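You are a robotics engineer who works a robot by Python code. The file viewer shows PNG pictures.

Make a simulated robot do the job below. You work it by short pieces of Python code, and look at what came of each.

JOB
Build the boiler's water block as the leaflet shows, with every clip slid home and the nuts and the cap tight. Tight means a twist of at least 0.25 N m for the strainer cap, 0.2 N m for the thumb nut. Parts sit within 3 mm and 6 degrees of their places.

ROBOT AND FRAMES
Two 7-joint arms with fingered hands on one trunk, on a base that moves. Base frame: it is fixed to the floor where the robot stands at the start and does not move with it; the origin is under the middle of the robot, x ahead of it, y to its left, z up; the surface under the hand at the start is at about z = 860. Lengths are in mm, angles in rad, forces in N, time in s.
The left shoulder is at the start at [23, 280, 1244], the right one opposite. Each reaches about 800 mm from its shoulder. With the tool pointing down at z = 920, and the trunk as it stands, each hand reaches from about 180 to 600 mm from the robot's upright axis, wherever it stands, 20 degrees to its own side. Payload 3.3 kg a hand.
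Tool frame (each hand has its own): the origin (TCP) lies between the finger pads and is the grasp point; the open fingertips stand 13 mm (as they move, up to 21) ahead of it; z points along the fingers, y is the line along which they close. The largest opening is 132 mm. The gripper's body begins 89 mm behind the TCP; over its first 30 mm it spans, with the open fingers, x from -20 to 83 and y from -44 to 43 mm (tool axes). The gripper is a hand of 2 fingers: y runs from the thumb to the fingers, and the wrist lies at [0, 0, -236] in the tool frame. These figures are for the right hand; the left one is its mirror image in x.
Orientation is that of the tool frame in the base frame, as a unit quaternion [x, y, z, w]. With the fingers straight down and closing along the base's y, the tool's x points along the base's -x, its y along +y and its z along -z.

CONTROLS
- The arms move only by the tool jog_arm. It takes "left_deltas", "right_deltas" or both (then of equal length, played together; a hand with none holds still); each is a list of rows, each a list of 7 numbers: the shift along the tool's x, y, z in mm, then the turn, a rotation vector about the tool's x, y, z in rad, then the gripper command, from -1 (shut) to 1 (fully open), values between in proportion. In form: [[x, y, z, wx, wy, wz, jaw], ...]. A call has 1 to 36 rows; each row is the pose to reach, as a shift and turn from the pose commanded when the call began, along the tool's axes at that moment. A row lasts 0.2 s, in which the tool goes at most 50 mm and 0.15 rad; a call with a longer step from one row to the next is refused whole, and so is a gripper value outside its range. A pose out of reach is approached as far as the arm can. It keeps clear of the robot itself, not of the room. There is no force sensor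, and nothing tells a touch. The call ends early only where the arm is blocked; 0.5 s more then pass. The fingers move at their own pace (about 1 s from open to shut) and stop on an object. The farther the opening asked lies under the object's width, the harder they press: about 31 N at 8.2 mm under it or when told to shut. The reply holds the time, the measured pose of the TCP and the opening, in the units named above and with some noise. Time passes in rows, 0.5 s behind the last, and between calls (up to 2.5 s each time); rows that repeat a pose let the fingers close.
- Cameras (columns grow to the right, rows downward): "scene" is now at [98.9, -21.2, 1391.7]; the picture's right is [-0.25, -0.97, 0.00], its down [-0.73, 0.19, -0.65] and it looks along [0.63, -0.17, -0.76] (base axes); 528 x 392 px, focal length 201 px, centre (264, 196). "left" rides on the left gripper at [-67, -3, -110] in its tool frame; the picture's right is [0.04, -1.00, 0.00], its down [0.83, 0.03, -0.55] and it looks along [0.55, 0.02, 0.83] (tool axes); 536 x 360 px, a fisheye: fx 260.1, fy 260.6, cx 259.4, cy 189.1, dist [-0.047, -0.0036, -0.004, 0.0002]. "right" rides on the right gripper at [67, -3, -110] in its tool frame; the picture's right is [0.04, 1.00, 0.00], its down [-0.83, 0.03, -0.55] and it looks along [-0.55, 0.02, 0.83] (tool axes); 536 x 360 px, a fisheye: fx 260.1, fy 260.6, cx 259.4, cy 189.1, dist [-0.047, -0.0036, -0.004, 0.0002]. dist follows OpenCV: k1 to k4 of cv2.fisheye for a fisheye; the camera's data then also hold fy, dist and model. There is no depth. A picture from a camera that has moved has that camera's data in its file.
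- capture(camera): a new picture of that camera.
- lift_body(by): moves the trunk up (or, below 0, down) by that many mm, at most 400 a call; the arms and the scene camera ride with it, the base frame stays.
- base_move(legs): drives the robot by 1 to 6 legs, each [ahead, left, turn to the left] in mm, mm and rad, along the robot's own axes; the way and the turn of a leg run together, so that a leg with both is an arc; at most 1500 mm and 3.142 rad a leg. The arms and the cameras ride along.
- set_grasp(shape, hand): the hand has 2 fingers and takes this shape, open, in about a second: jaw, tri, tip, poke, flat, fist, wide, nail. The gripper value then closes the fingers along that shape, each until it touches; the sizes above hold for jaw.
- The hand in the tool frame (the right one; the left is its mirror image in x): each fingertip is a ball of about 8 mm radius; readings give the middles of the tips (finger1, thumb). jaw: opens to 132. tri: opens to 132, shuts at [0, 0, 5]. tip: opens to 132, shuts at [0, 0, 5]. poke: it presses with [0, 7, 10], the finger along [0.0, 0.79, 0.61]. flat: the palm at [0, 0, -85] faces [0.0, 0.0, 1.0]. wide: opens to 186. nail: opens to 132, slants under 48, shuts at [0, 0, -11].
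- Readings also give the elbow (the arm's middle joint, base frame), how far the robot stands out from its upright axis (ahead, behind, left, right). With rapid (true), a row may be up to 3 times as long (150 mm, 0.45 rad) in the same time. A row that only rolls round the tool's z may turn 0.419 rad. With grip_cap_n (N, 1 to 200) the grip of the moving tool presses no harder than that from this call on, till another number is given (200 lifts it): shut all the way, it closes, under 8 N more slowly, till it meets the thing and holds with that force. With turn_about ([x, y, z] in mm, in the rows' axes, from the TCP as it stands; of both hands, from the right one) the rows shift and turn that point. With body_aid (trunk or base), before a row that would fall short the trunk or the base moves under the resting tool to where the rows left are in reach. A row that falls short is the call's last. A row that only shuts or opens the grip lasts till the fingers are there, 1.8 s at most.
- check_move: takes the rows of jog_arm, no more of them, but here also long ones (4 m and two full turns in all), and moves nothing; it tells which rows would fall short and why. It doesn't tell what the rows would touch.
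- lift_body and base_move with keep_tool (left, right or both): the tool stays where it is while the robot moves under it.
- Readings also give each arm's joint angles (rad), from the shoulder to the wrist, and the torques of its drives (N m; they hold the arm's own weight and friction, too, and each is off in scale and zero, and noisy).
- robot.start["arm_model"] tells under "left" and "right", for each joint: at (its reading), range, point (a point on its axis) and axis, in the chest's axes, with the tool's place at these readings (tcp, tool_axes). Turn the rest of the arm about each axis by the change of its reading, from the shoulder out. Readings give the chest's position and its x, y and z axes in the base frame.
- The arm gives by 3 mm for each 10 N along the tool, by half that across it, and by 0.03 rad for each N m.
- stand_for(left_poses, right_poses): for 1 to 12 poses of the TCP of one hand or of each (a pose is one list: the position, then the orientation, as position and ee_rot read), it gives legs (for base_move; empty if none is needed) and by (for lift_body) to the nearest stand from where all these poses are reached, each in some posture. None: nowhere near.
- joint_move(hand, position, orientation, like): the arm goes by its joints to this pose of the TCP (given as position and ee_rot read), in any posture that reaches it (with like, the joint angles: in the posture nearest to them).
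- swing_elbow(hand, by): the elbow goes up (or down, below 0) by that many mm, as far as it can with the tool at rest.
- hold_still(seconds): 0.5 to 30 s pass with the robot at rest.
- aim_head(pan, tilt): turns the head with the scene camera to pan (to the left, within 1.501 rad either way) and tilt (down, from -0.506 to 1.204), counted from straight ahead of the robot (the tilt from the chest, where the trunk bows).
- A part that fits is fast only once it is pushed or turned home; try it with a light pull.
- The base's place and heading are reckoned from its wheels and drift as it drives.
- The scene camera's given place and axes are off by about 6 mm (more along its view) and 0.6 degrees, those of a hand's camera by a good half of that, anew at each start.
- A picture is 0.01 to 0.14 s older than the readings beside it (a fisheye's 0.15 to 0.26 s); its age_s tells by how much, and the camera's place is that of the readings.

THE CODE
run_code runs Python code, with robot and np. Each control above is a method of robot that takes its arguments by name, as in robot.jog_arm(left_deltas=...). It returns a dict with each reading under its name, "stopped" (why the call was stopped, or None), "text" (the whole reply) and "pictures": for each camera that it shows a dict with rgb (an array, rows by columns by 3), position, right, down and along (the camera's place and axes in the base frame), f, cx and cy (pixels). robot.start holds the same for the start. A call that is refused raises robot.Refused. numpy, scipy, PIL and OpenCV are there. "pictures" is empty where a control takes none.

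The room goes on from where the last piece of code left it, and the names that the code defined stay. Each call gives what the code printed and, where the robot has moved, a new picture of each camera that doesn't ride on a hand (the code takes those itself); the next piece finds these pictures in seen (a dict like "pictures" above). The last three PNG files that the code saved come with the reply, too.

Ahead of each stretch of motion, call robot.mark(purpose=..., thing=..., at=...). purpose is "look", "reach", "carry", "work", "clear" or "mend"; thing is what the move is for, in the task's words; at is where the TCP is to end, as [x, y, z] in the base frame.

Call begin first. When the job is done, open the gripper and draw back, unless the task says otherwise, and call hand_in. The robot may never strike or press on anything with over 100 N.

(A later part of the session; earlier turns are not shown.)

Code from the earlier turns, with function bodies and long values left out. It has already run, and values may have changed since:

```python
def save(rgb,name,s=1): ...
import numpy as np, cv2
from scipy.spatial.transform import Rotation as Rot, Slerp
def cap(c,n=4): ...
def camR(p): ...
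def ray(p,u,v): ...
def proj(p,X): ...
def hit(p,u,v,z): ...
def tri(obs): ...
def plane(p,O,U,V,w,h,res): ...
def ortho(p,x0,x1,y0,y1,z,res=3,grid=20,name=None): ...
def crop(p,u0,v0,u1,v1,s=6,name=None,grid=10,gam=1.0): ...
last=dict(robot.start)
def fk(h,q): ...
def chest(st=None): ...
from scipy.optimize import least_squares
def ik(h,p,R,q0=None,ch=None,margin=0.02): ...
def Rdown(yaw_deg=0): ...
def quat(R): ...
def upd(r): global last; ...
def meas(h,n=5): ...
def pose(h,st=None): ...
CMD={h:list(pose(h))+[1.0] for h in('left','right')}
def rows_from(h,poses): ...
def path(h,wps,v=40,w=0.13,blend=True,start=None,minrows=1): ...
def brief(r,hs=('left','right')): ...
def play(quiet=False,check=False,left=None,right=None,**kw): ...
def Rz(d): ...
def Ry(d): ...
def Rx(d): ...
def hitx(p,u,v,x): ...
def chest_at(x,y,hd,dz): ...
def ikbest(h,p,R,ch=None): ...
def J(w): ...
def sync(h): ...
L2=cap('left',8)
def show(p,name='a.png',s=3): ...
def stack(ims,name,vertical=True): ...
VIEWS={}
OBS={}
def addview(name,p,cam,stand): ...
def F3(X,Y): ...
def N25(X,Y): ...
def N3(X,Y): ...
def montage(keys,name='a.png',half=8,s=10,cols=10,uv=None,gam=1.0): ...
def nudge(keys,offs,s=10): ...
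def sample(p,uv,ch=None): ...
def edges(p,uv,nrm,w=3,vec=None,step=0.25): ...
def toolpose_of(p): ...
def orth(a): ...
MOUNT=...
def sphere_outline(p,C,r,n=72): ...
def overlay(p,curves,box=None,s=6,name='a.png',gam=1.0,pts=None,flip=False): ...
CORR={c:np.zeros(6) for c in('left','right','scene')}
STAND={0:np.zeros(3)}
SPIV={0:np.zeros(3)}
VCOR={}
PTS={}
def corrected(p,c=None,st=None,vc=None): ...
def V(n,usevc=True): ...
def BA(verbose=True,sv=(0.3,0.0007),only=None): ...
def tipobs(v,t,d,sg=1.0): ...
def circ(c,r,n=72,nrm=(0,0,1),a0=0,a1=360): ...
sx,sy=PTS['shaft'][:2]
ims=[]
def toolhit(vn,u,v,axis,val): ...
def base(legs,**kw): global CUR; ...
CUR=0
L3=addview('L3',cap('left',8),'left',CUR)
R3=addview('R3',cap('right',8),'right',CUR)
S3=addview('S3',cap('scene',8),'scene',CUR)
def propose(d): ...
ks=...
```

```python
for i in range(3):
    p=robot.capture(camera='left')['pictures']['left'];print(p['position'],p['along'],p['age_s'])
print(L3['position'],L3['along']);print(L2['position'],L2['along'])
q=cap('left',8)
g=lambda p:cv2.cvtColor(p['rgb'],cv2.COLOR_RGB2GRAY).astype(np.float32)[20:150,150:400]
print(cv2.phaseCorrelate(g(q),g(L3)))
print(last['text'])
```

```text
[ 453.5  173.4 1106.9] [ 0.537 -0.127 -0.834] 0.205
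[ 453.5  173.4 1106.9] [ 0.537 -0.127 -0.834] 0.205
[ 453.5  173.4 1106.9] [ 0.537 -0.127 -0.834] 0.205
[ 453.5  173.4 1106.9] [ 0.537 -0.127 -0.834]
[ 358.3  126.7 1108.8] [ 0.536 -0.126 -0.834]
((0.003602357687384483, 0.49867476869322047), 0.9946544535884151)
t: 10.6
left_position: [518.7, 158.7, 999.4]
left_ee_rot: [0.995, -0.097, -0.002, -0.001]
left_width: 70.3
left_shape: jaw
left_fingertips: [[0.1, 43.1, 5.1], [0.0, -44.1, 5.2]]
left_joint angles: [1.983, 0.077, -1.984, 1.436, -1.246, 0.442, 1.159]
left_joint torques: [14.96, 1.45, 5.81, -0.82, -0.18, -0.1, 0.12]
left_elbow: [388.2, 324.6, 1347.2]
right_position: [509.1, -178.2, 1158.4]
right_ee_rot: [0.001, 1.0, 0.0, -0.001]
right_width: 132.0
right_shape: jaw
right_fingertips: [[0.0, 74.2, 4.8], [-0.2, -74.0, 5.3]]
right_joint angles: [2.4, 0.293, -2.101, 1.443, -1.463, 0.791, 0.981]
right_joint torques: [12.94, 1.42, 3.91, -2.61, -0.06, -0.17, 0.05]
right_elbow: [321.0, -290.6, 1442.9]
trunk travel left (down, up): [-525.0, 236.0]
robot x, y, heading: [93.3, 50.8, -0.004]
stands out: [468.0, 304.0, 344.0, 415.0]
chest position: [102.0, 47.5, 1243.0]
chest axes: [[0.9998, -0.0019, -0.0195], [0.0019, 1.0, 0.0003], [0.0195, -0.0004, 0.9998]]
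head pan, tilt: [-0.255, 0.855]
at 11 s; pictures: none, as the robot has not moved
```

```python
nudge(ks,[(1,29),(0,22),(-13,32),(0,31),(8,33),(-14,45),(8,12),(11,1),(15,-4),None,
None,(-4,3),(1,5),(-6,4),(-4,2),(-8,8),(-6,8),(-1,5),(-1,5),(1,6),
(0,5),(20,20),(3,0),(-1,1),(4,-2),(-2,2),(1,-8),(0,-6),(2,-1),(0,-3),
(0,-2),(2,0),(0,-6),(0,-5),(3,-1)])
SV=(0.8,0.002)
BA(sv=SV)
def fitcirc(views,c,r,nrm=None,w=3,vec=None,free='xyzr',arcs=None,it=3,n=72,thr=8,verbose=True,sig=0.4):
    """fit a circle's edge in the views (list of corrected pictures). vec: colour gradient outward"""
    x=np.r_[c,r,(nrm[0]/nrm[2],nrm[1]/nrm[2]) if nrm is not None else (0,0)].astype(float)
    idx=[i for i,ch in enumerate('xyzrab') if ch in free]
    def pts(x,k,dr=0):
        a=(arcs[k] if arcs and arcs[k] else [(0,360)])
        return np.vstack([circ(x[:3],x[3]+dr,max(4,int(n*(a1-a0)/360)),(x[4],x[5],1),a0,a1) for a0,a1 in a])
    for i in range(it):
        D=[]
        for k,p in enumerate(views):
            uv=proj(p,pts(x,k));tg=proj(p,pts(x,k,0.2))-uv
            # true normal
            P_=pts(x,k);nz=np.array([x[4],x[5],1]);T_=np.cross(nz,P_-x[:3]);t2=proj(p,P_+T_*0.005)-uv
            nr=np.c_[t2[:,1],-t2[:,0]];nr/=np.linalg.norm(nr,axis=1)[:,None];nr*=np.sign((nr*tg).sum(1))[:,None]
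            e,g=edges(p,uv,nr,w if i==0 else min(w,2),vec)
            ok=(g>thr)&(uv[:,0]>1)&(uv[:,1]>1)&(uv[:,0]<p['rgb'].shape[1]-2)&(uv[:,1]<p['rgb'].shape[0]-2);D.append((e,nr,ok))
        def f(y):
            xx=x.copy();xx[idx]=y
            return np.concatenate([((proj(p,pts(xx,k))-D[k][0])*D[k][1]).sum(1)[D[k][2]] for k,p in enumerate(views)])
        s=least_squares(f,x[idx],loss='cauchy',f_scale=sig,x_scale=np.array([1,1,1,1,.05,.05])[idx]);x[idx]=s.x
    if verbose: print('circle',np.round(x[:4],2),np.round(x[4:],3),'n',[int(d[2].sum()) for d in D],'med',np.round(np.median(np.abs(s.fun)),2))
    return x
c=fitcirc([V('L3'),V('R3'),V('L2')],[*PTS['imp'][:2],869],25,vec=[-1,-1,0])
c2=fitcirc([V('L3'),V('R3'),V('L2')],PTS['imp'],7,vec=[-1,-1,-1],w=2)
ims=[]
for vn,s in(('L3',9),('R3',16),('L2',10)):
    p=V(vn);ims.append(overlay(p,[proj(p,circ(c[:3],c[3],36)),proj(p,circ(c2[:3],c2[3],20)),proj(p,circ([*c[:2],c[2]+8],c[3],36))],s=s,name=None,flip=True))
stack(ims,'a.png',False)
```

```text
left [ 1.06  1.65 -1.27] [-2.3  0.5  4.1] +- [0.44 0.45 0.63] [2.4 2.1 2.1]
right [ 0.57 -0.37  2.1 ] [-0.8  4.2  3.5] +- [0.71 0.58 0.75] [2.8 3.  2.4]
scene [ 0.15 -3.1   0.36] [-2.9 11.7  2.3] +- [1.91 2.24 1.43] [3.8 3.3 2.7]
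stand 1 [-2.192  0.113  0.001] [0.92  1.09  0.002]
brass   [359.6 -37.7 930.2] [0.7 0.8 1.3] L0:0.1 R0:0.1 S0:0.2 S3:0.2
earL    [635.6 -52.1 864.6] [1.1 1.  1.5] L2:0.2 R0:0.3 L1:0.1 S0:0.1 R3:0.1 S3:0.2
earR    [ 607.8 -181.5  864. ] [1.2 1.2 1.6] R0:0.2 L1:0.2 S0:0.1 L3:0.2 R3:0.1 S3:0.2
g1      [469.4 305.9 875.6] [1.1 1.4 2.2] L2:0.1 L0:0.0 S0:0.2 S3:0.1
g2      [465.  253.1 877.1] [1.  1.1 2. ] L2:0.1 L0:0.1 R0:0.1 S0:0.1 S3:0.1
imp     [516.9 157.3 888.8] [0.9 0.8 1.6] L2:0.1 L0:0.5 R0:0.2 L3:0.2 R3:0.2
mtop    [ 622.6 -116.4  947.2] [1.  1.  1.2] R0:0.4 L1:0.2 S0:0.2 L3:0.3 R3:0.1 S3:0.1
nut1    [ 454.7 -187.2  872.9] [0.9 1.  1.4] L2:0.1 L0:0.3 R0:0.0 S0:0.2 L3:0.1 R3:0.1 S3:0.1
scrFL   [460.4  88.8 870.4] [0.7 0.8 1.4] L2:0.5 L0:0.3 R0:0.4 S0:0.1 L3:0.1 R3:0.2 S3:0.4
scrFR   [ 373.4 -312.7  869.5] [1.1 1.4 1.7] L2:0.2 L0:0.2 R0:0.1 S0:0.2 R3:0.3 S3:0.2
scrNL   [319.8 119.6 869.7] [0.7 0.8 1.6] L2:0.1 L0:0.3 R0:0.2 S0:0.3 R3:0.1 S3:0.5
scrNR   [ 232.1 -281.8  869.4] [1.3 1.9 2.4] L0:0.2 S0:0.0 S3:0.1
shaft   [375.3  36.1 907.6] [0.7 0.8 1.2] L2:0.1 L0:0.3 R0:0.3 S0:0.3 L3:0.1 R3:0.3 S3:0.3
studF   [439.5  21.5 936.7] [0.7 0.9 1.3] L0:0.4 R0:2.3 L3:0.2 R3:0.6
studN   [310.7  50.  938.2] [1.2 1.5 3.4] L2:0.1 L0:0.3
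trayFR  [568.3 108.2 865.7] [1.  0.8 1.6] L2:0.0 R0:0.1 L3:0.2 R3:0.4
trayNL  [446.5 333.5 867.7] [1.  1.4 2. ] L2:0.3 L0:0.1 S0:0.2 L3:0.2 S3:0.2
circle [517.29 157.12 867.11  26.19] [0. 0.] n [71, 70, 53] med 0.16
circle [517.22 157.31 888.66   8.07] [0. 0.] n [72, 70, 46] med 0.17
at 11 s; pictures: none, as the robot has not moved
```

View /workdir/runs/start0/a.png

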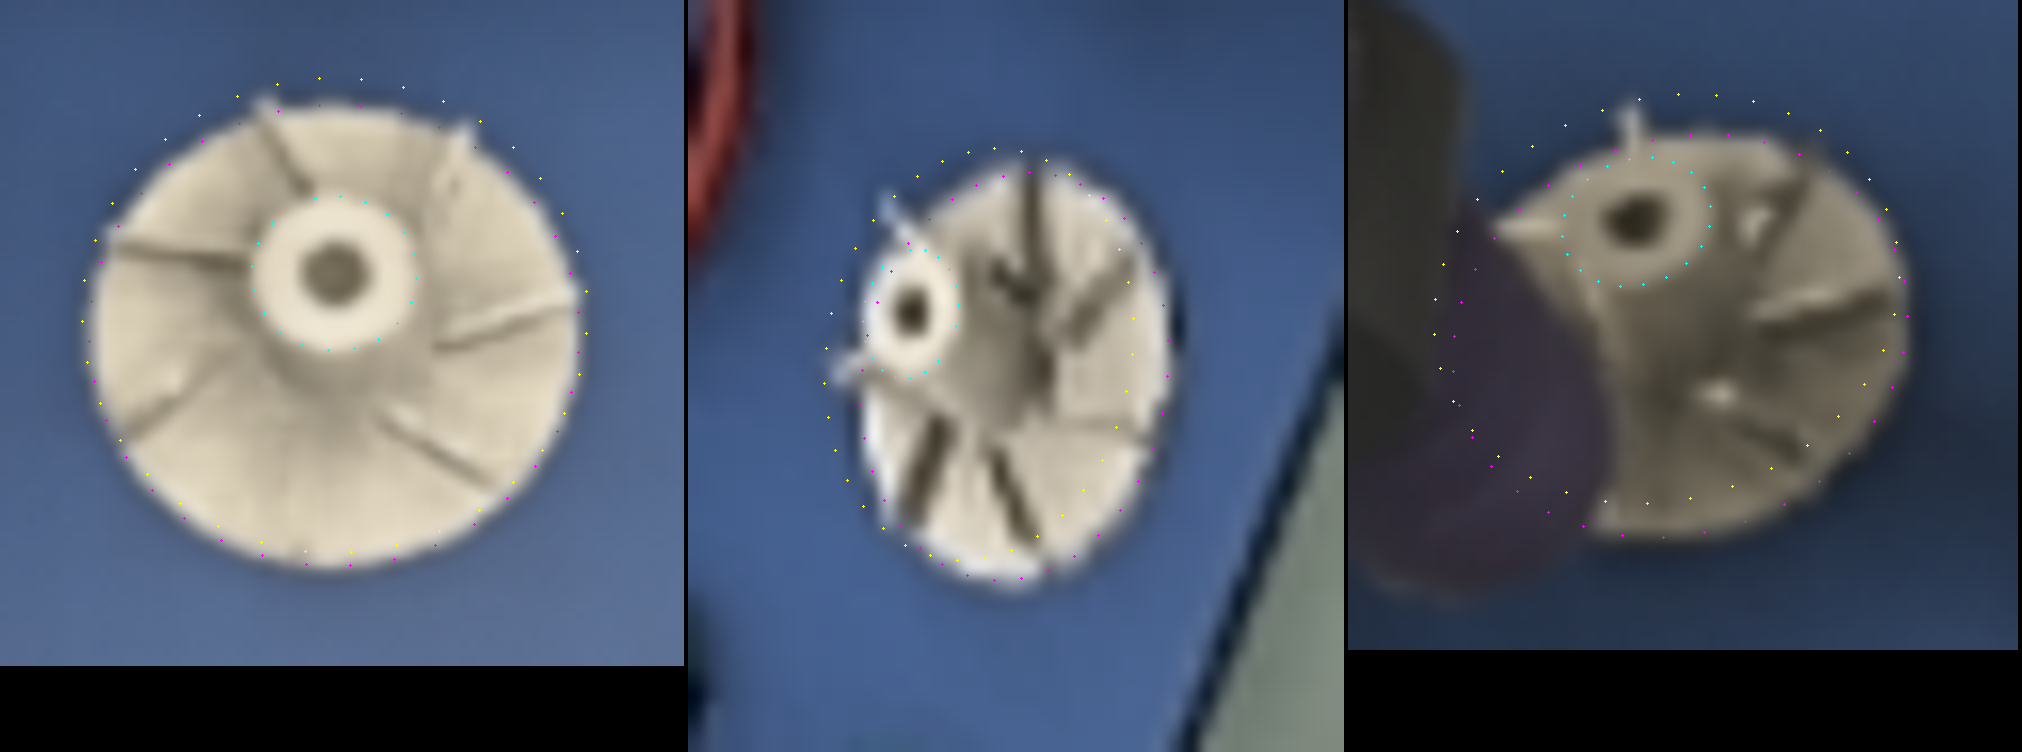

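```python
def C2W(p,s=None):
    s=CUR if s is None else s;st=STAND[s];return Rz(np.degrees(st[2]))@(np.array(p,float)-SPIV[s])+SPIV[s]+[st[0],st[1],0]
def W2C(p,s=None):
    s=CUR if s is None else s;st=STAND[s];return Rz(-np.degrees(st[2]))@(np.array(p,float)-SPIV[s]-[st[0],st[1],0])+SPIV[s]
def RW(R): return Rz(-np.degrees(STAND[CUR][2]))@R
def toolw(q):
    """true tool pose from a corrected picture"""
    Rm,tm=MOUNT[q['cam']];c=CORR[q['cam']]
    Rn=camR(q)@Rot.from_rotvec(c[3:]).as_matrix().T;pos=q['position']-Rn@c[:3]
    R=Rn@Rm.T;return pos-R@tm,R
def toolcam(p):
    """the picture with its calibrated pose in the tool frame"""
    Rm,tm=MOUNT[p['cam']];c=CORR[p['cam']];q=dict(p)
    q['position']=tm+Rm@c[:3];q['right'],q['down'],q['along']=(Rm@Rot.from_rotvec(c[3:]).as_matrix()).T;return q
NV=[4]
def snap(h,n=6):
    """picture whose pose is the mean of its own pose and the last reading"""
    p=cap(h,n);p['cam']=h
    if h!='scene':
        a,Ra=toolpose_of(p);b,Rb=pose(h)
        if np.linalg.norm(a-b)<4:
            m=(a+b)/2;Rm_=Rot.from_matrix([Ra,Rb]).mean().as_matrix()
            p['position']=m+Rm_@MOUNT[h][1];p['right'],p['down'],p['along']=(Rm_@MOUNT[h][0]).T
        print('pic-reading',np.round(a-b,1))
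    name='%s%d'%(h[0].upper(),NV[0]);NV[0]+=1;addview(name,p,h,CUR);print(name);return name
def mark(purpose,thing,p): robot.mark(purpose=purpose,thing=thing,at=[float(x) for x in p])
IMP=np.array([517.25,157.2,888.7])
tgt=W2C(IMP+[0,0,26]);mark('reach','impeller',W2C(IMP+[0,0,2]))
play(left=path('left',[(tgt,RW(Rdown(169)),J(34))],v=30))
vn=snap('left');q=V(vn)
c=fitcirc([q],[*IMP[:2],867.1],26.19,vec=[-1,-1,0],free='xyz',w=5)
c2=fitcirc([q],IMP,8.07,vec=[-1,-1,-1],free='xy',w=4)
print(toolw(q),last['left_fingertips'])
overlay(q,[proj(q,circ(c[:3],c[3],36)),proj(q,circ(c2[:3],c2[3],20))],(130,40,400,240),5,'a.png',flip=True)
```

```text
t=12.1 stopped=None
 left p=[518.2 155.1 913.6] err=[-1.4 -1.4 -1.1] rot_err=[ 0.004  0.002 -0.001] w=32.0 q=[ 1.79  0.04 -2.05  1.38 -1.15  0.29  1.15]
pic-reading [ 0.1 -0.5 -1.2]
L4
circle [509.95 157.94 873.23  26.19] [0. 0.] n [13] med 0.25
circle [518.44 157.66 888.7    8.07] [0. 0.] n [34] med 0.39
(array([515.887, 155.576, 912.994]), array([[ 0.982, -0.191, -0.002],
       [-0.191, -0.982,  0.002],
       [-0.003, -0.002, -1.   ]])) [[-0.2, 20.0, 4.9], [0.7, -21.8, 4.0]]
at 12 s; pictures: scene, a.png
```

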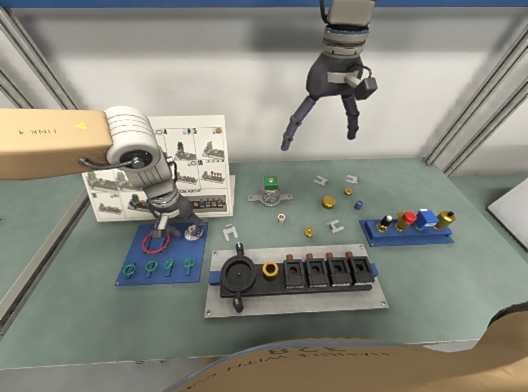

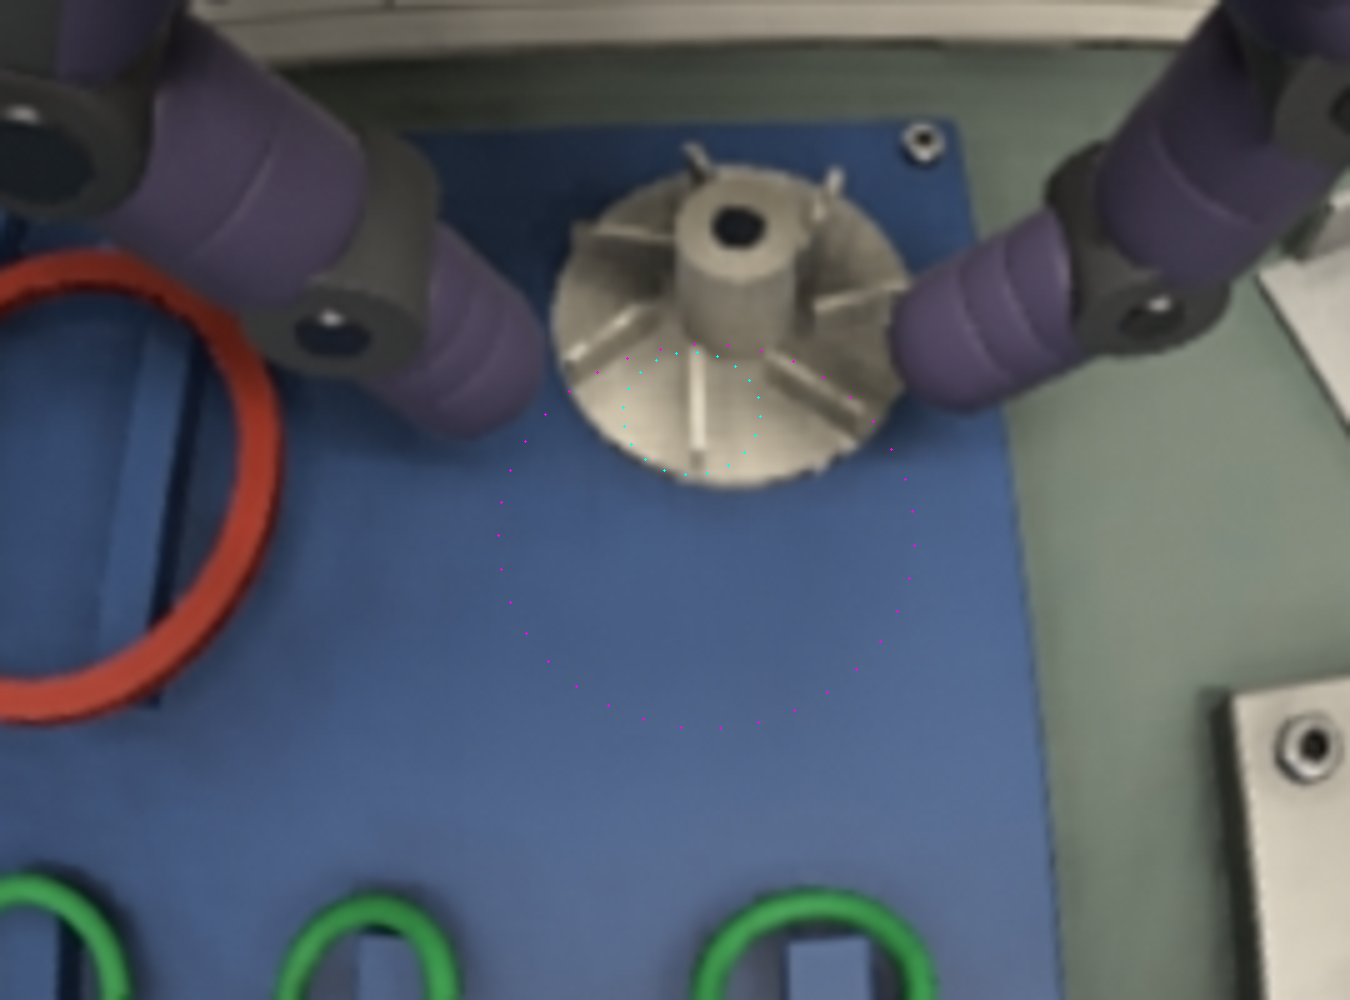

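```python
q2=cap('left',4);q2['cam']='left';q2['stand']=CUR
print(VIEWS[vn]['position'],VIEWS[vn]['along'],q['position'],q['along'],q2['position'],q2['along'],VCOR.keys())
for nm,qq in(('a.png',q),('b.png',corrected(q2))):
    cs=[proj(qq,circ(PTS[k],3,12)) for k in('trayFR','scrFL','imp','g2','g1')]
    overlay(qq,cs,(0,0,536,360),3,nm,flip=True)
```

```text
[ 453.309  170.412 1023.185] [ 0.536 -0.126 -0.835] [ 451.849  171.901 1025.156] [ 0.538 -0.125 -0.833] [ 453.4  170.3 1022.6] [ 0.536 -0.127 -0.835] dict_keys(['L0', 'L1', 'L2', 'R0', 'S0', 'L3', 'R3', 'S3'])
at 12 s; pictures: a.png, b.png
```

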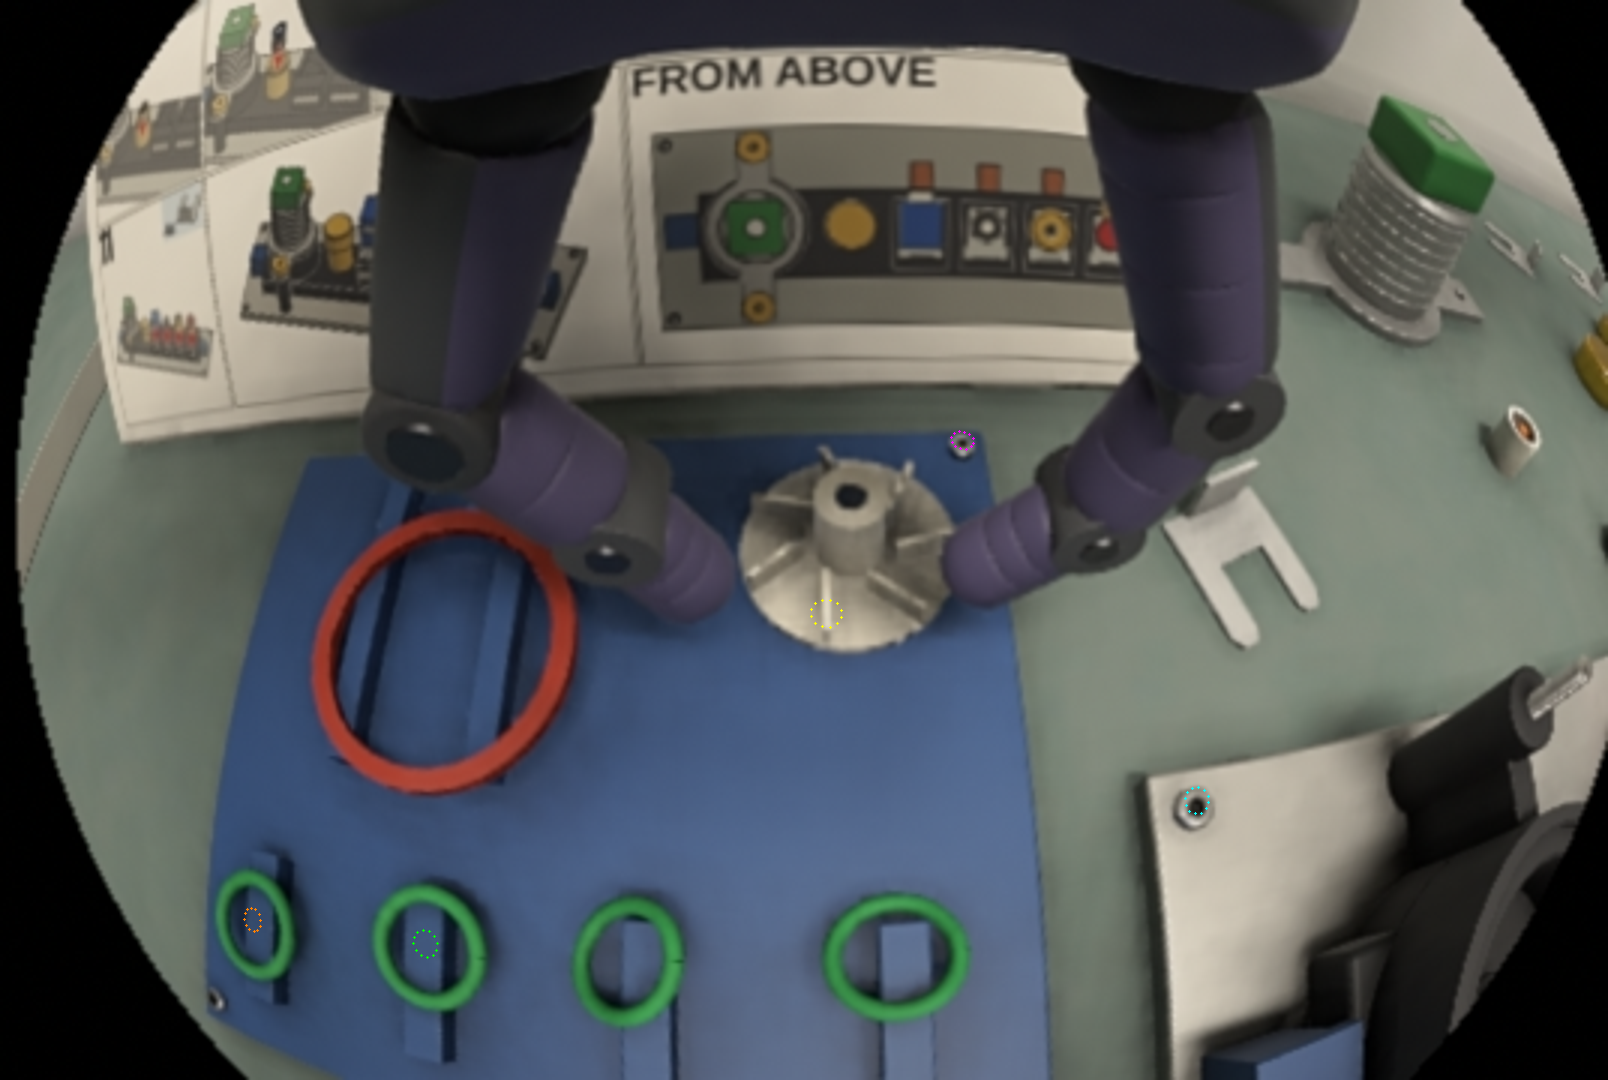

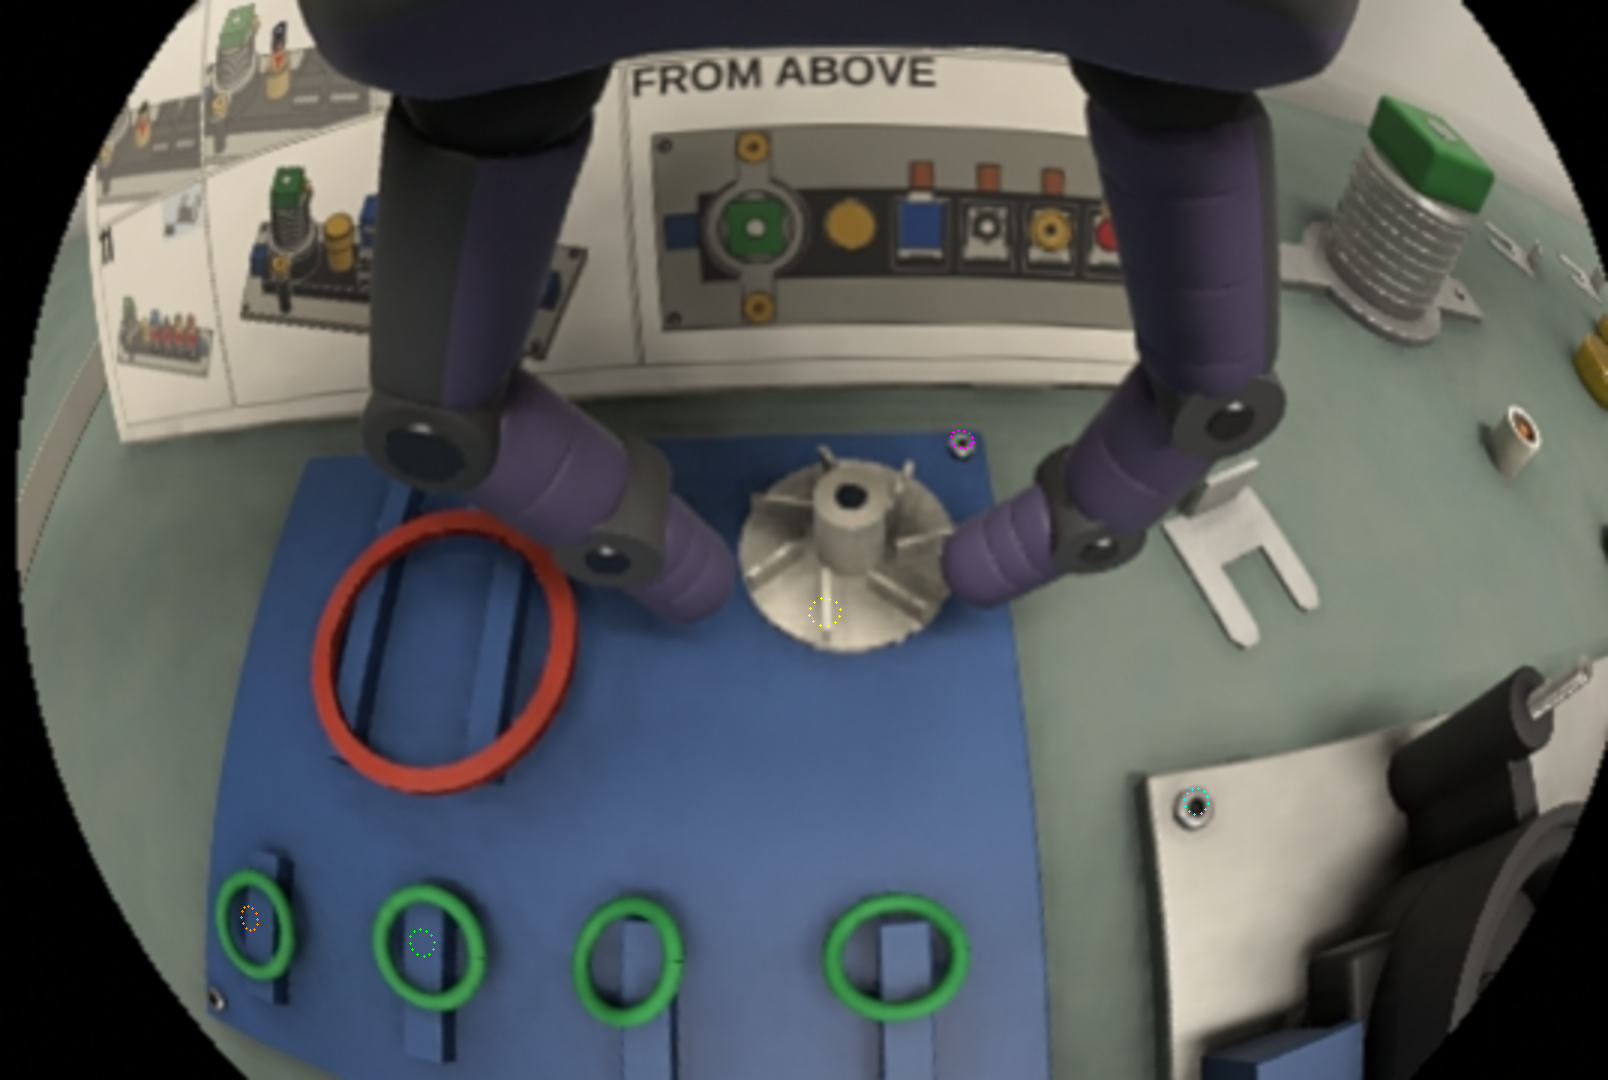

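```python
print(last['text'])
g=hit(q,*F3(851,497),888.7);print(g)
c2=fitcirc([q],g,8.07,vec=[-1,-1,-1],free='xy',w=3)
c=fitcirc([q],[*g[:2],867.1],26.19,vec=[-1,-1,0],free='xyz',w=4)
S4=cap('scene',6);R4=cap('right',6)
stack([crop(S3,130,190,240,270,7),crop(S4,130,190,240,270,7)],'a.png',False)
stack([crop(R3,400,70,536,220,5).rotate(180),crop(R4,400,70,536,220,5).rotate(180)],'b.png',False)
overlay(q,[proj(q,circ(c[:3],c[3],36)),proj(q,circ(c2[:3],c2[3],20))],(130,100,400,240),5,'c.png',flip=True)
```

```text
t: 12.1
left_position: [518.2, 155.1, 913.6]
left_ee_rot: [0.995, -0.097, -0.001, -0.002]
left_width: 32.0
left_shape: jaw
left_fingertips: [[-0.2, 20.0, 4.9], [0.7, -21.8, 4.0]]
left_joint angles: [1.789, 0.045, -2.049, 1.375, -1.147, 0.286, 1.154]
left_joint torques: [14.95, 0.68, 5.44, -0.45, -0.09, -0.12, 0.11]
left_elbow: [407.6, 314.1, 1290.8]
right_position: [507.8, -179.6, 1158.8]
right_ee_rot: [0.001, 1.0, 0.0, -0.001]
right_width: 132.0
right_shape: jaw
right_fingertips: [[0.0, 74.2, 4.8], [-0.2, -74.0, 5.3]]
right_joint angles: [2.402, 0.295, -2.1, 1.447, -1.463, 0.791, 0.981]
right_joint torques: [12.04, 0.5, 3.57, -2.81, -0.01, -0.03, -0.04]
right_elbow: [321.0, -290.6, 1442.9]
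left joints allow a turn about the tool's z of: [4.363, -1.92]
trunk travel left (down, up): [-525.0, 236.0]
robot x, y, heading: [93.0, 50.7, -0.004]
stands out: [468.0, 304.0, 344.0, 416.0]
chest position: [101.0, 47.0, 1243.0]
chest axes: [[0.9998, -0.002, -0.0188], [0.002, 1.0, 0.0005], [0.0188, -0.0005, 0.9998]]
head pan, tilt: [-0.255, 0.855]
[542.399 145.897 888.7  ]
circle [542.54 145.76 888.7    8.07] [0. 0.] n [53] med 0.22
circle [543.23 145.61 866.09  26.19] [0. 0.] n [63] med 0.25
at 12 s; pictures: a.png, b.png, c.png
```

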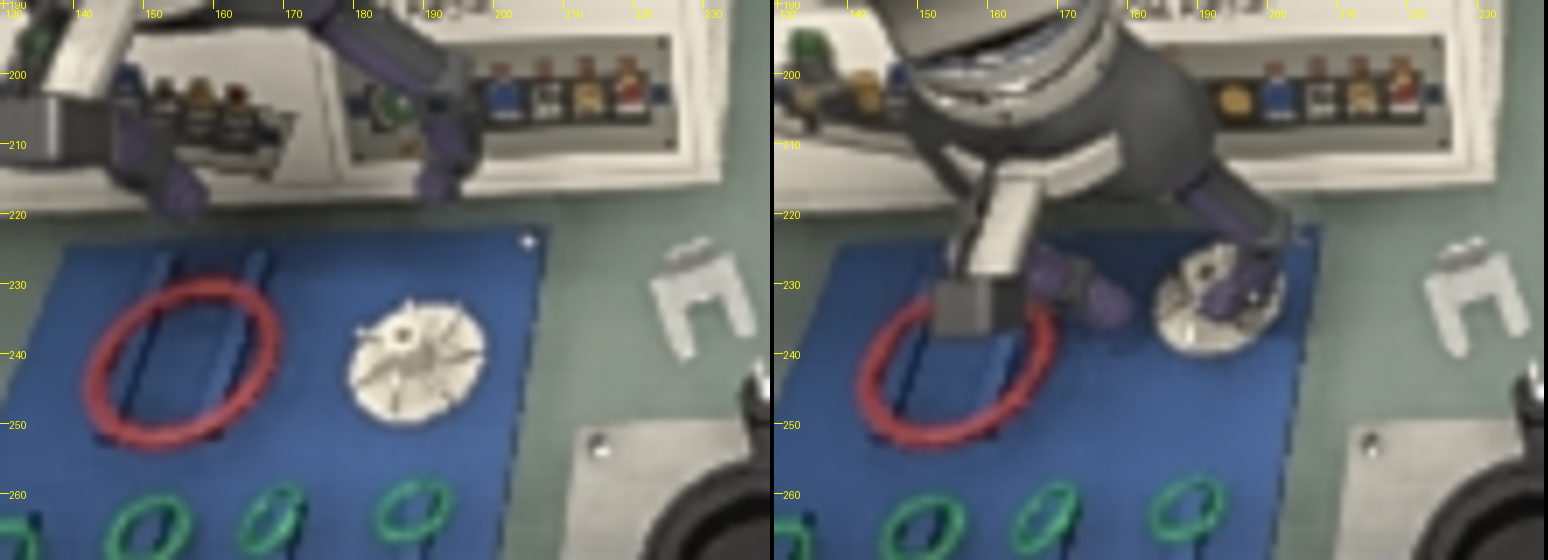

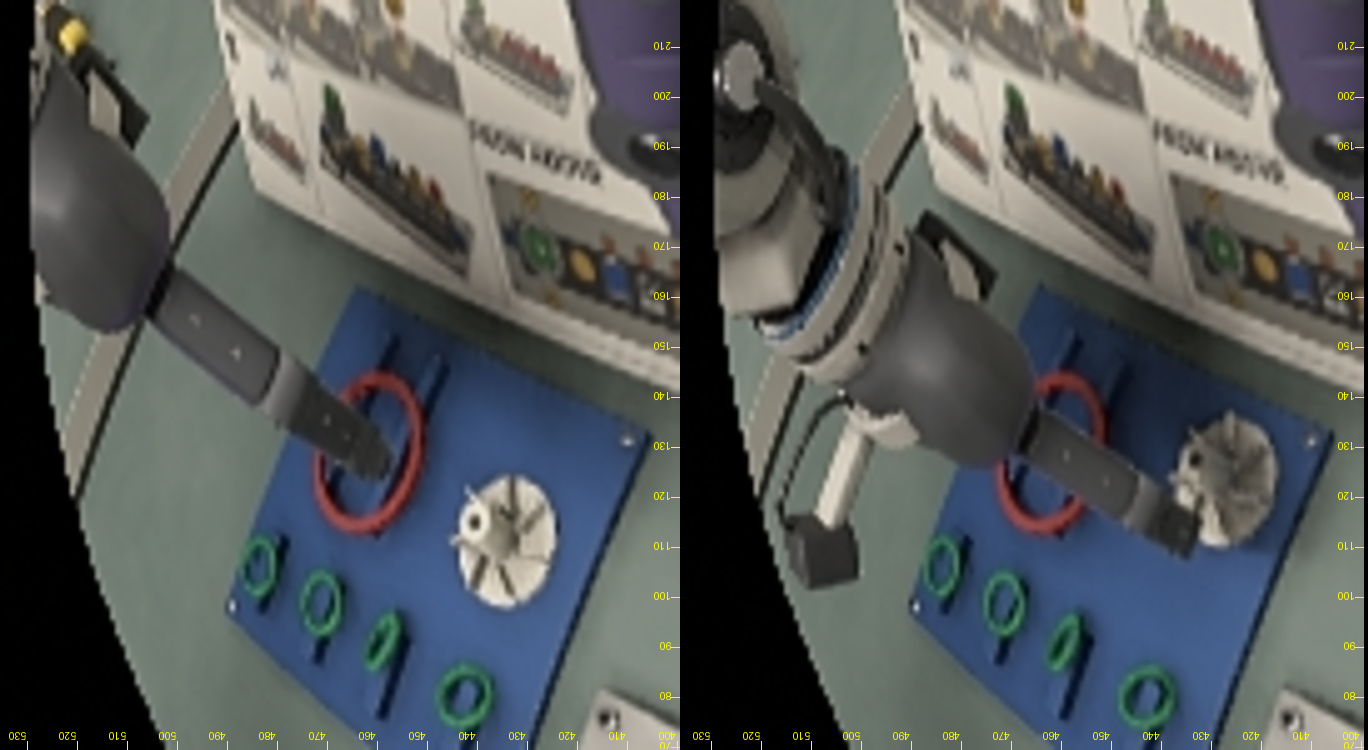

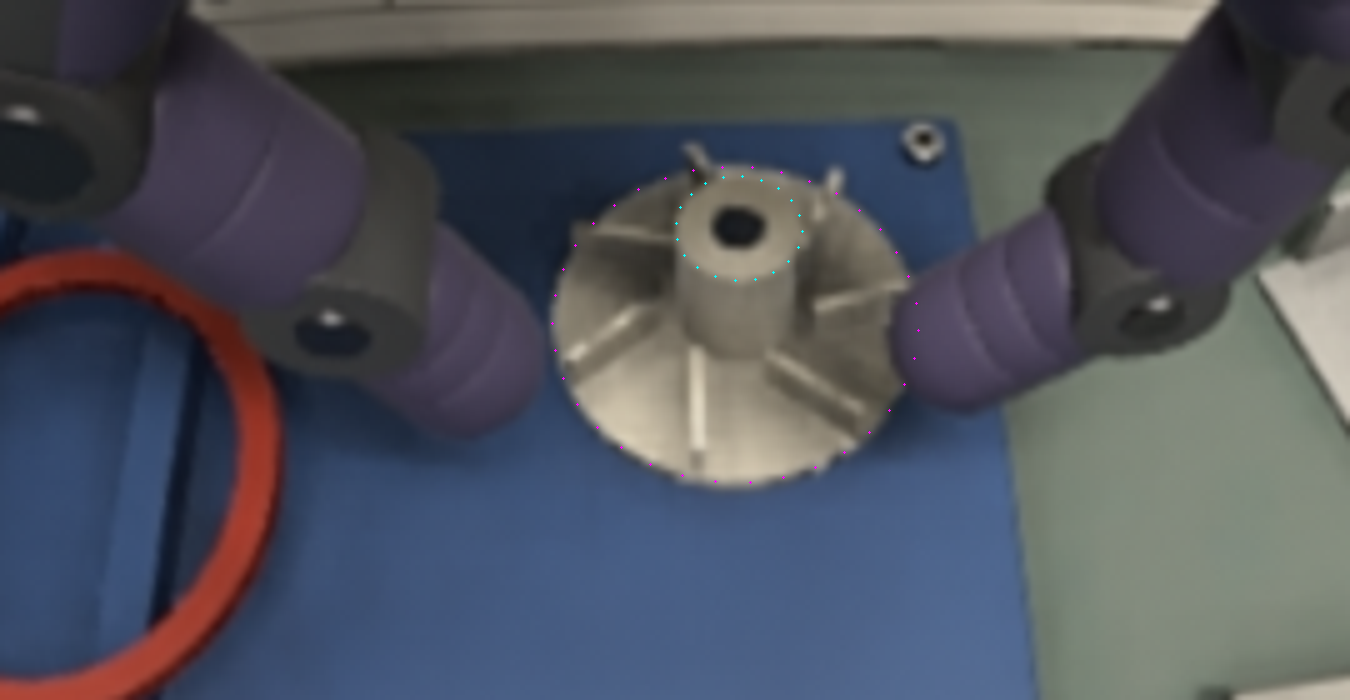

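```python
OBS[(vn,'trayFR')]=F3(963,444);OBS[(vn,'scrFL')]=F3(1196,807);OBS[(vn,'trayNL')]=F3(216,1000)
def rel(h,q,pw,Rw=None):
    """commanded pose that brings the tool from its pose seen in picture q to the world pose"""
    tp,tR=toolw(q);p=CMD[h][0]+RW(np.eye(3))@(np.array(pw,float)-tp)
    R=CMD[h][1] if Rw is None else RW(Rw@tR.T)@RW(np.eye(3)).T@CMD[h][1]
    return p,R
p1,R1=rel('left',q,[542.9,145.7,890.5],Rdown(169))
mark('reach','impeller',p1)
play(left=path('left',[(p1+[-3,1,18],R1),(p1,R1)],v=18))
vn=snap('left');q=V(vn)
c2=fitcirc([q],[542.9,145.7,888.7],8.07,vec=[-1,-1,-1],free='xy',w=3)
c=fitcirc([q],[542.9,145.7,867.1],26.19,vec=[-1,-1,0],free='xyz',w=4)
print(toolw(q)[0],last['left_fingertips'])
tp,tR=toolw(q)
overlay(q,[proj(q,circ(c[:3],c[3],36)),proj(q,circ(c2[:3],c2[3],20))]+[sphere_outline(q,tp+tR@np.array(t),8,24) for t in last['left_fingertips']],(160,80,360,230),7,'c.png',flip=True)
```

```text
t=13.4 stopped=None
 left p=[545.1 147.3 891.1] err=[-1.5  0.7 -1.1] rot_err=[ 0.002 -0.002  0.003] w=34.4 q=[ 1.72 -0.04 -2.12  1.15 -1.11  0.34  1.05]
pic-reading [ 0.7 -0.7 -1.3]
L5
circle [542.41 145.97 888.7    8.07] [0. 0.] n [71] med 0.41
circle [544.37 145.53 863.7   26.19] [0. 0.] n [57] med 0.17
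[543.101 147.718 890.453] [[0.1, 24.6, 6.0], [0.3, -26.9, 4.8]]
at 13 s; pictures: scene, c.png
```

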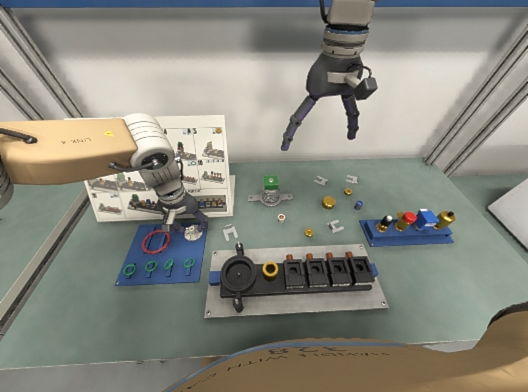

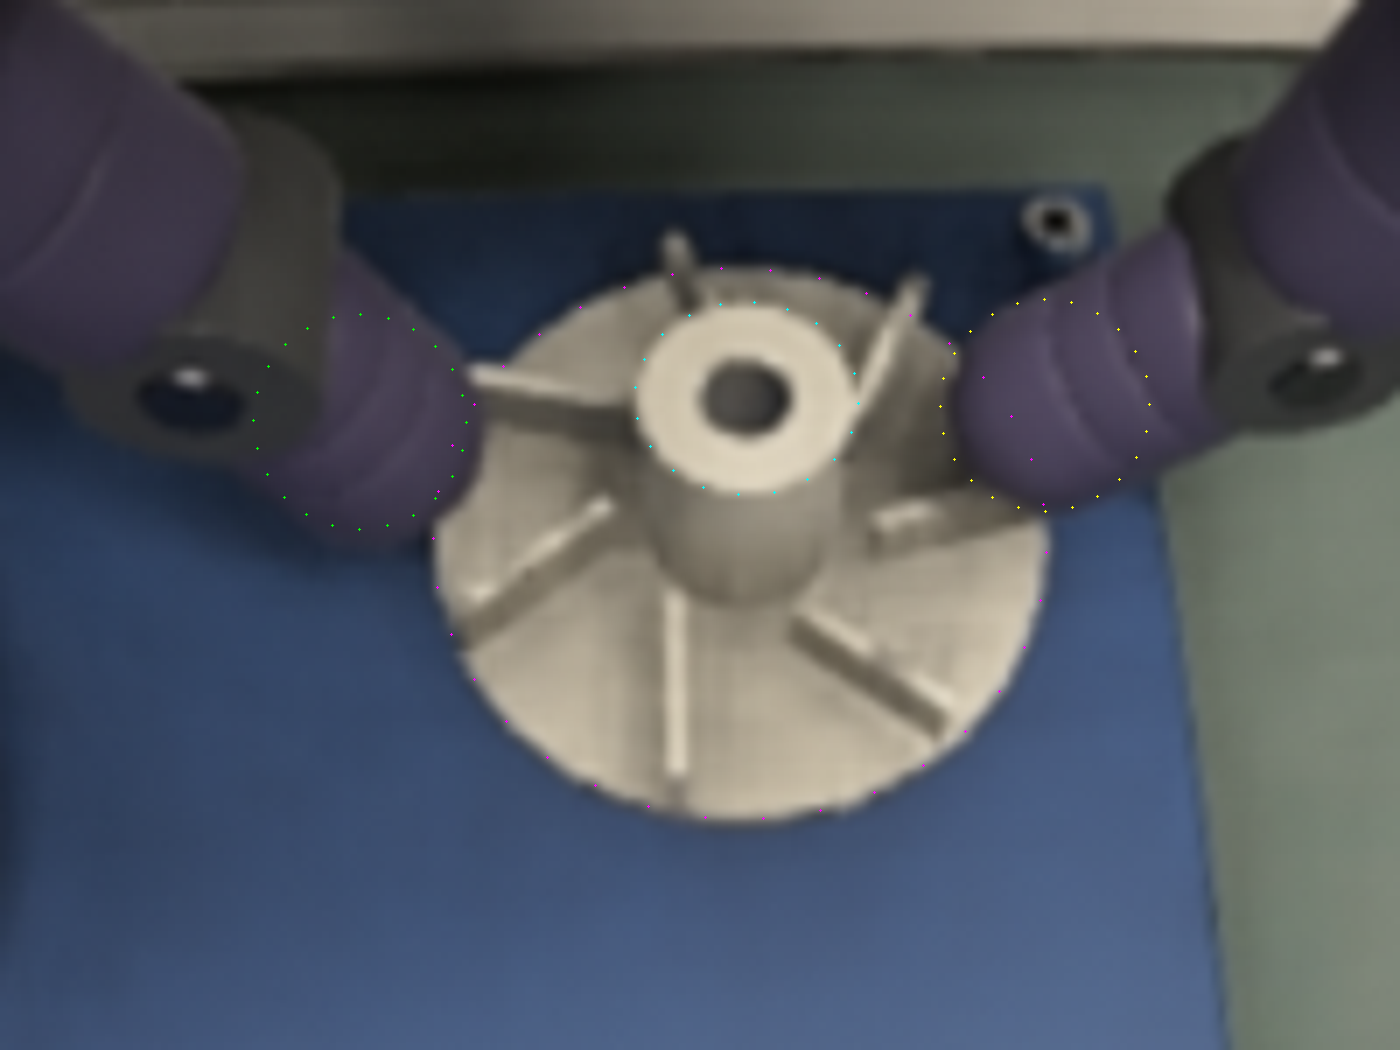

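```python
p1,R1=rel('left',q,[542.9,145.8,891.0])
play(left=[[p1,R1,CMD['left'][2]],[p1,R1,-1]],grip_cap_n=12)
print(last['left_fingertips'])
assert 11<last['left_width']<18
PUMP=np.array([375.2,36.3,0])
up=CMD['left'][0]+[0,0,35];over=W2C(PUMP+[0,0,958])
mark('carry','impeller',W2C(PUMP+[0,0,918]))
play(left=path('left',[(up,),(over+[110,75,18],),(over+[20,14,14],),(over,)],v=35))
vn=snap('left');q=V(vn);show(q)
```

```text
t=15.1 stopped=None
 left p=[545.7 143.8 890.4] err=[-0.7 -0.9 -2.4] rot_err=[ 0.002 -0.004  0.003] w=12.6 q=[ 1.72 -0.05 -2.11  1.14 -1.11  0.34  1.05]
[[0.0, 13.7, 3.8], [0.0, -13.4, 4.0]]
t=18.0 stopped=None
 left p=[376.2  34.5 957.3] err=[-1.2 -1.3 -0.7] rot_err=[-0.004 -0.003  0.003] w=11.9 q=[ 1.91 -0.23 -1.82  1.71 -1.2   0.26  1.77]
pic-reading [ 0.1 -1.4 -1.1]
L6
at 18 s; pictures: scene, a.png
```

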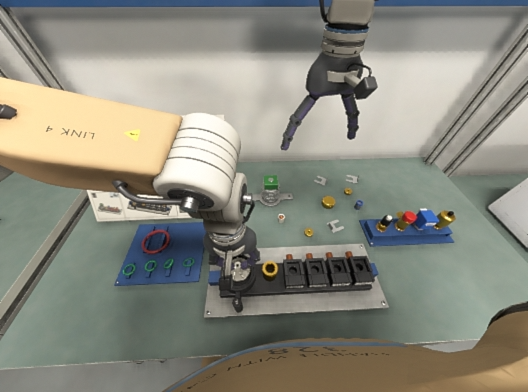

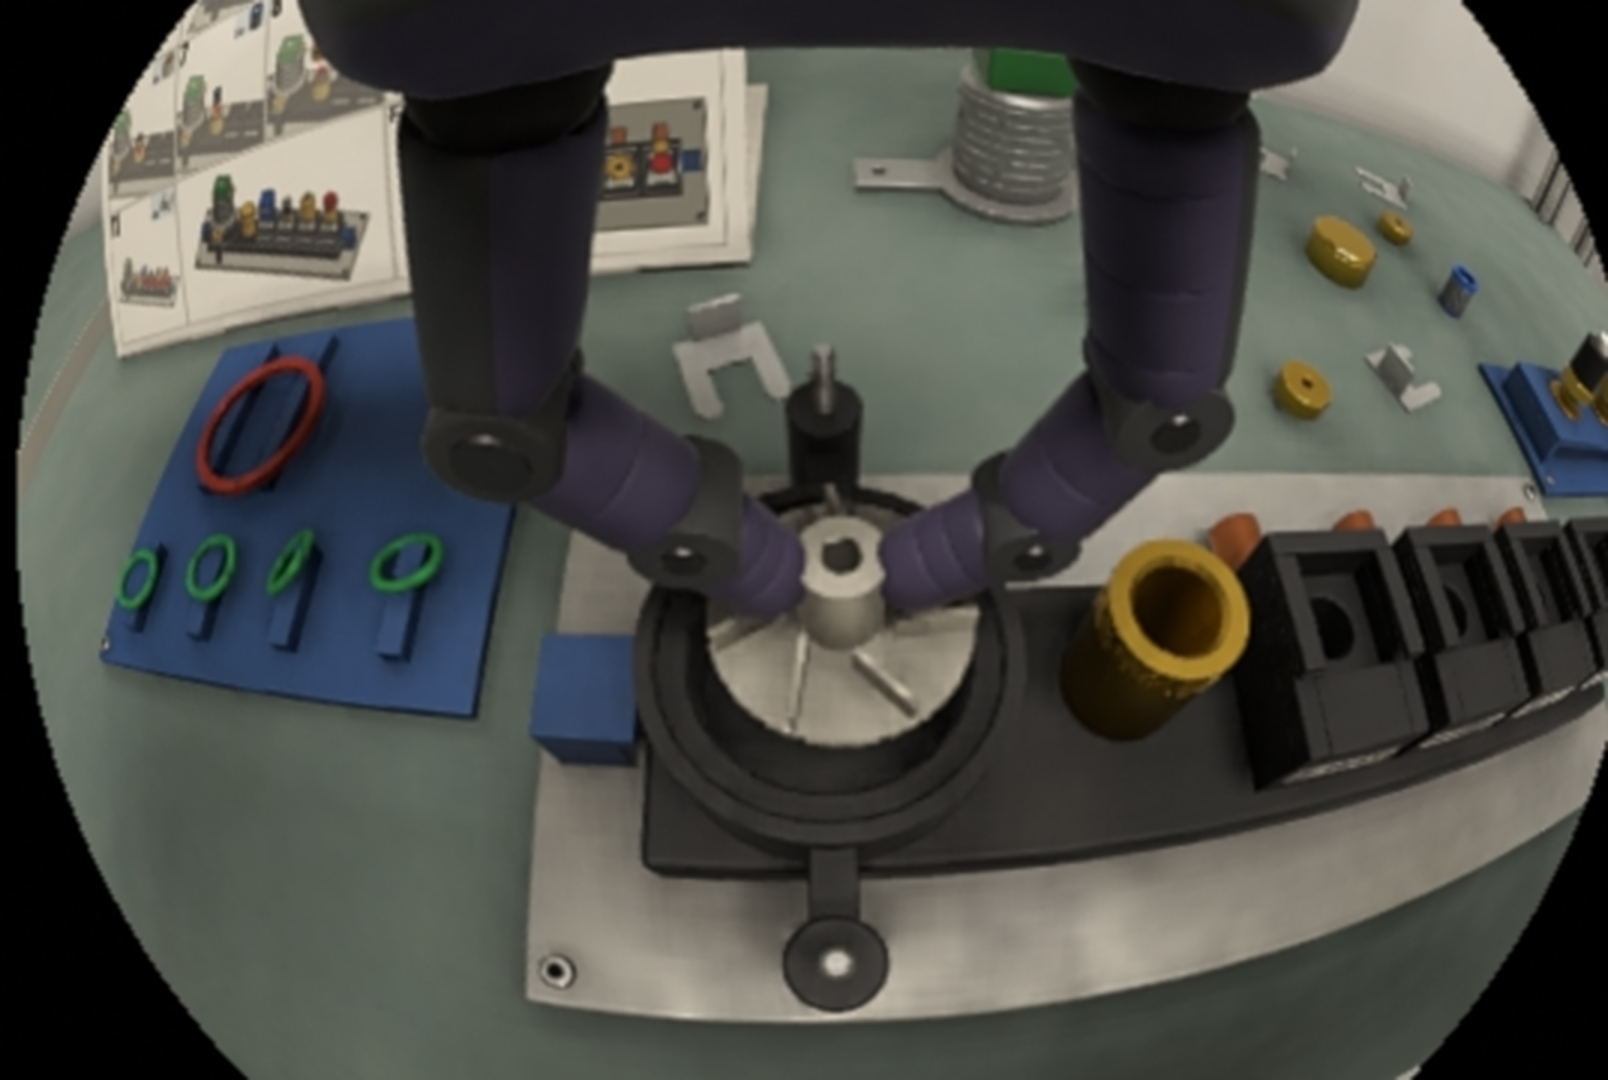

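```python
for k,xy in dict(scrNL=(555,971),studN=(836,962),studF=(823,350),brass=(1178,608),nut1=(1307,384),earL=(879,171),g1=(137,579),g2=(210,568),scrFR=(1529,491),trayNL=(105,644)).items(): OBS[(vn,k)]=F3(*xy)
OBS.pop(('R0','studF'));OBS[('L4','studF')]=F3(1584,671)
ks=[k for k in OBS if k[0] in(vn,'L4')];montage(ks,'b.png',cols=7,half=11)
qt=toolcam(VIEWS[vn])
g=hit(qt,*F3(841,553),2.2);print(g)
h1=fitcirc([qt],g,3.25,free='xyr',vec=[1,1,1],w=2)
h2=fitcirc([qt],g,8.0,free='xyz',w=2)
d=fitcirc([qt],g+[0,0,22],26.1,free='xyz',vec=[-1,-1,-1],w=5)
overlay(qt,[proj(qt,circ(x[:3],x[3],36)) for x in(h1,h2,d)],(180,90,330,210),8,'a.png',flip=True)
```

```text
[1.241 0.736 2.2  ]
circle [0.61 0.85 2.2  3.5 ] [0. 0.] n [72] med 0.19
circle [0.11 0.77 1.34 8.  ] [0. 0.] n [63] med 0.17
circle [-0.58  1.03 22.34 26.1 ] [0. 0.] n [57] med 0.22
at 18 s; pictures: b.png, a.png
```

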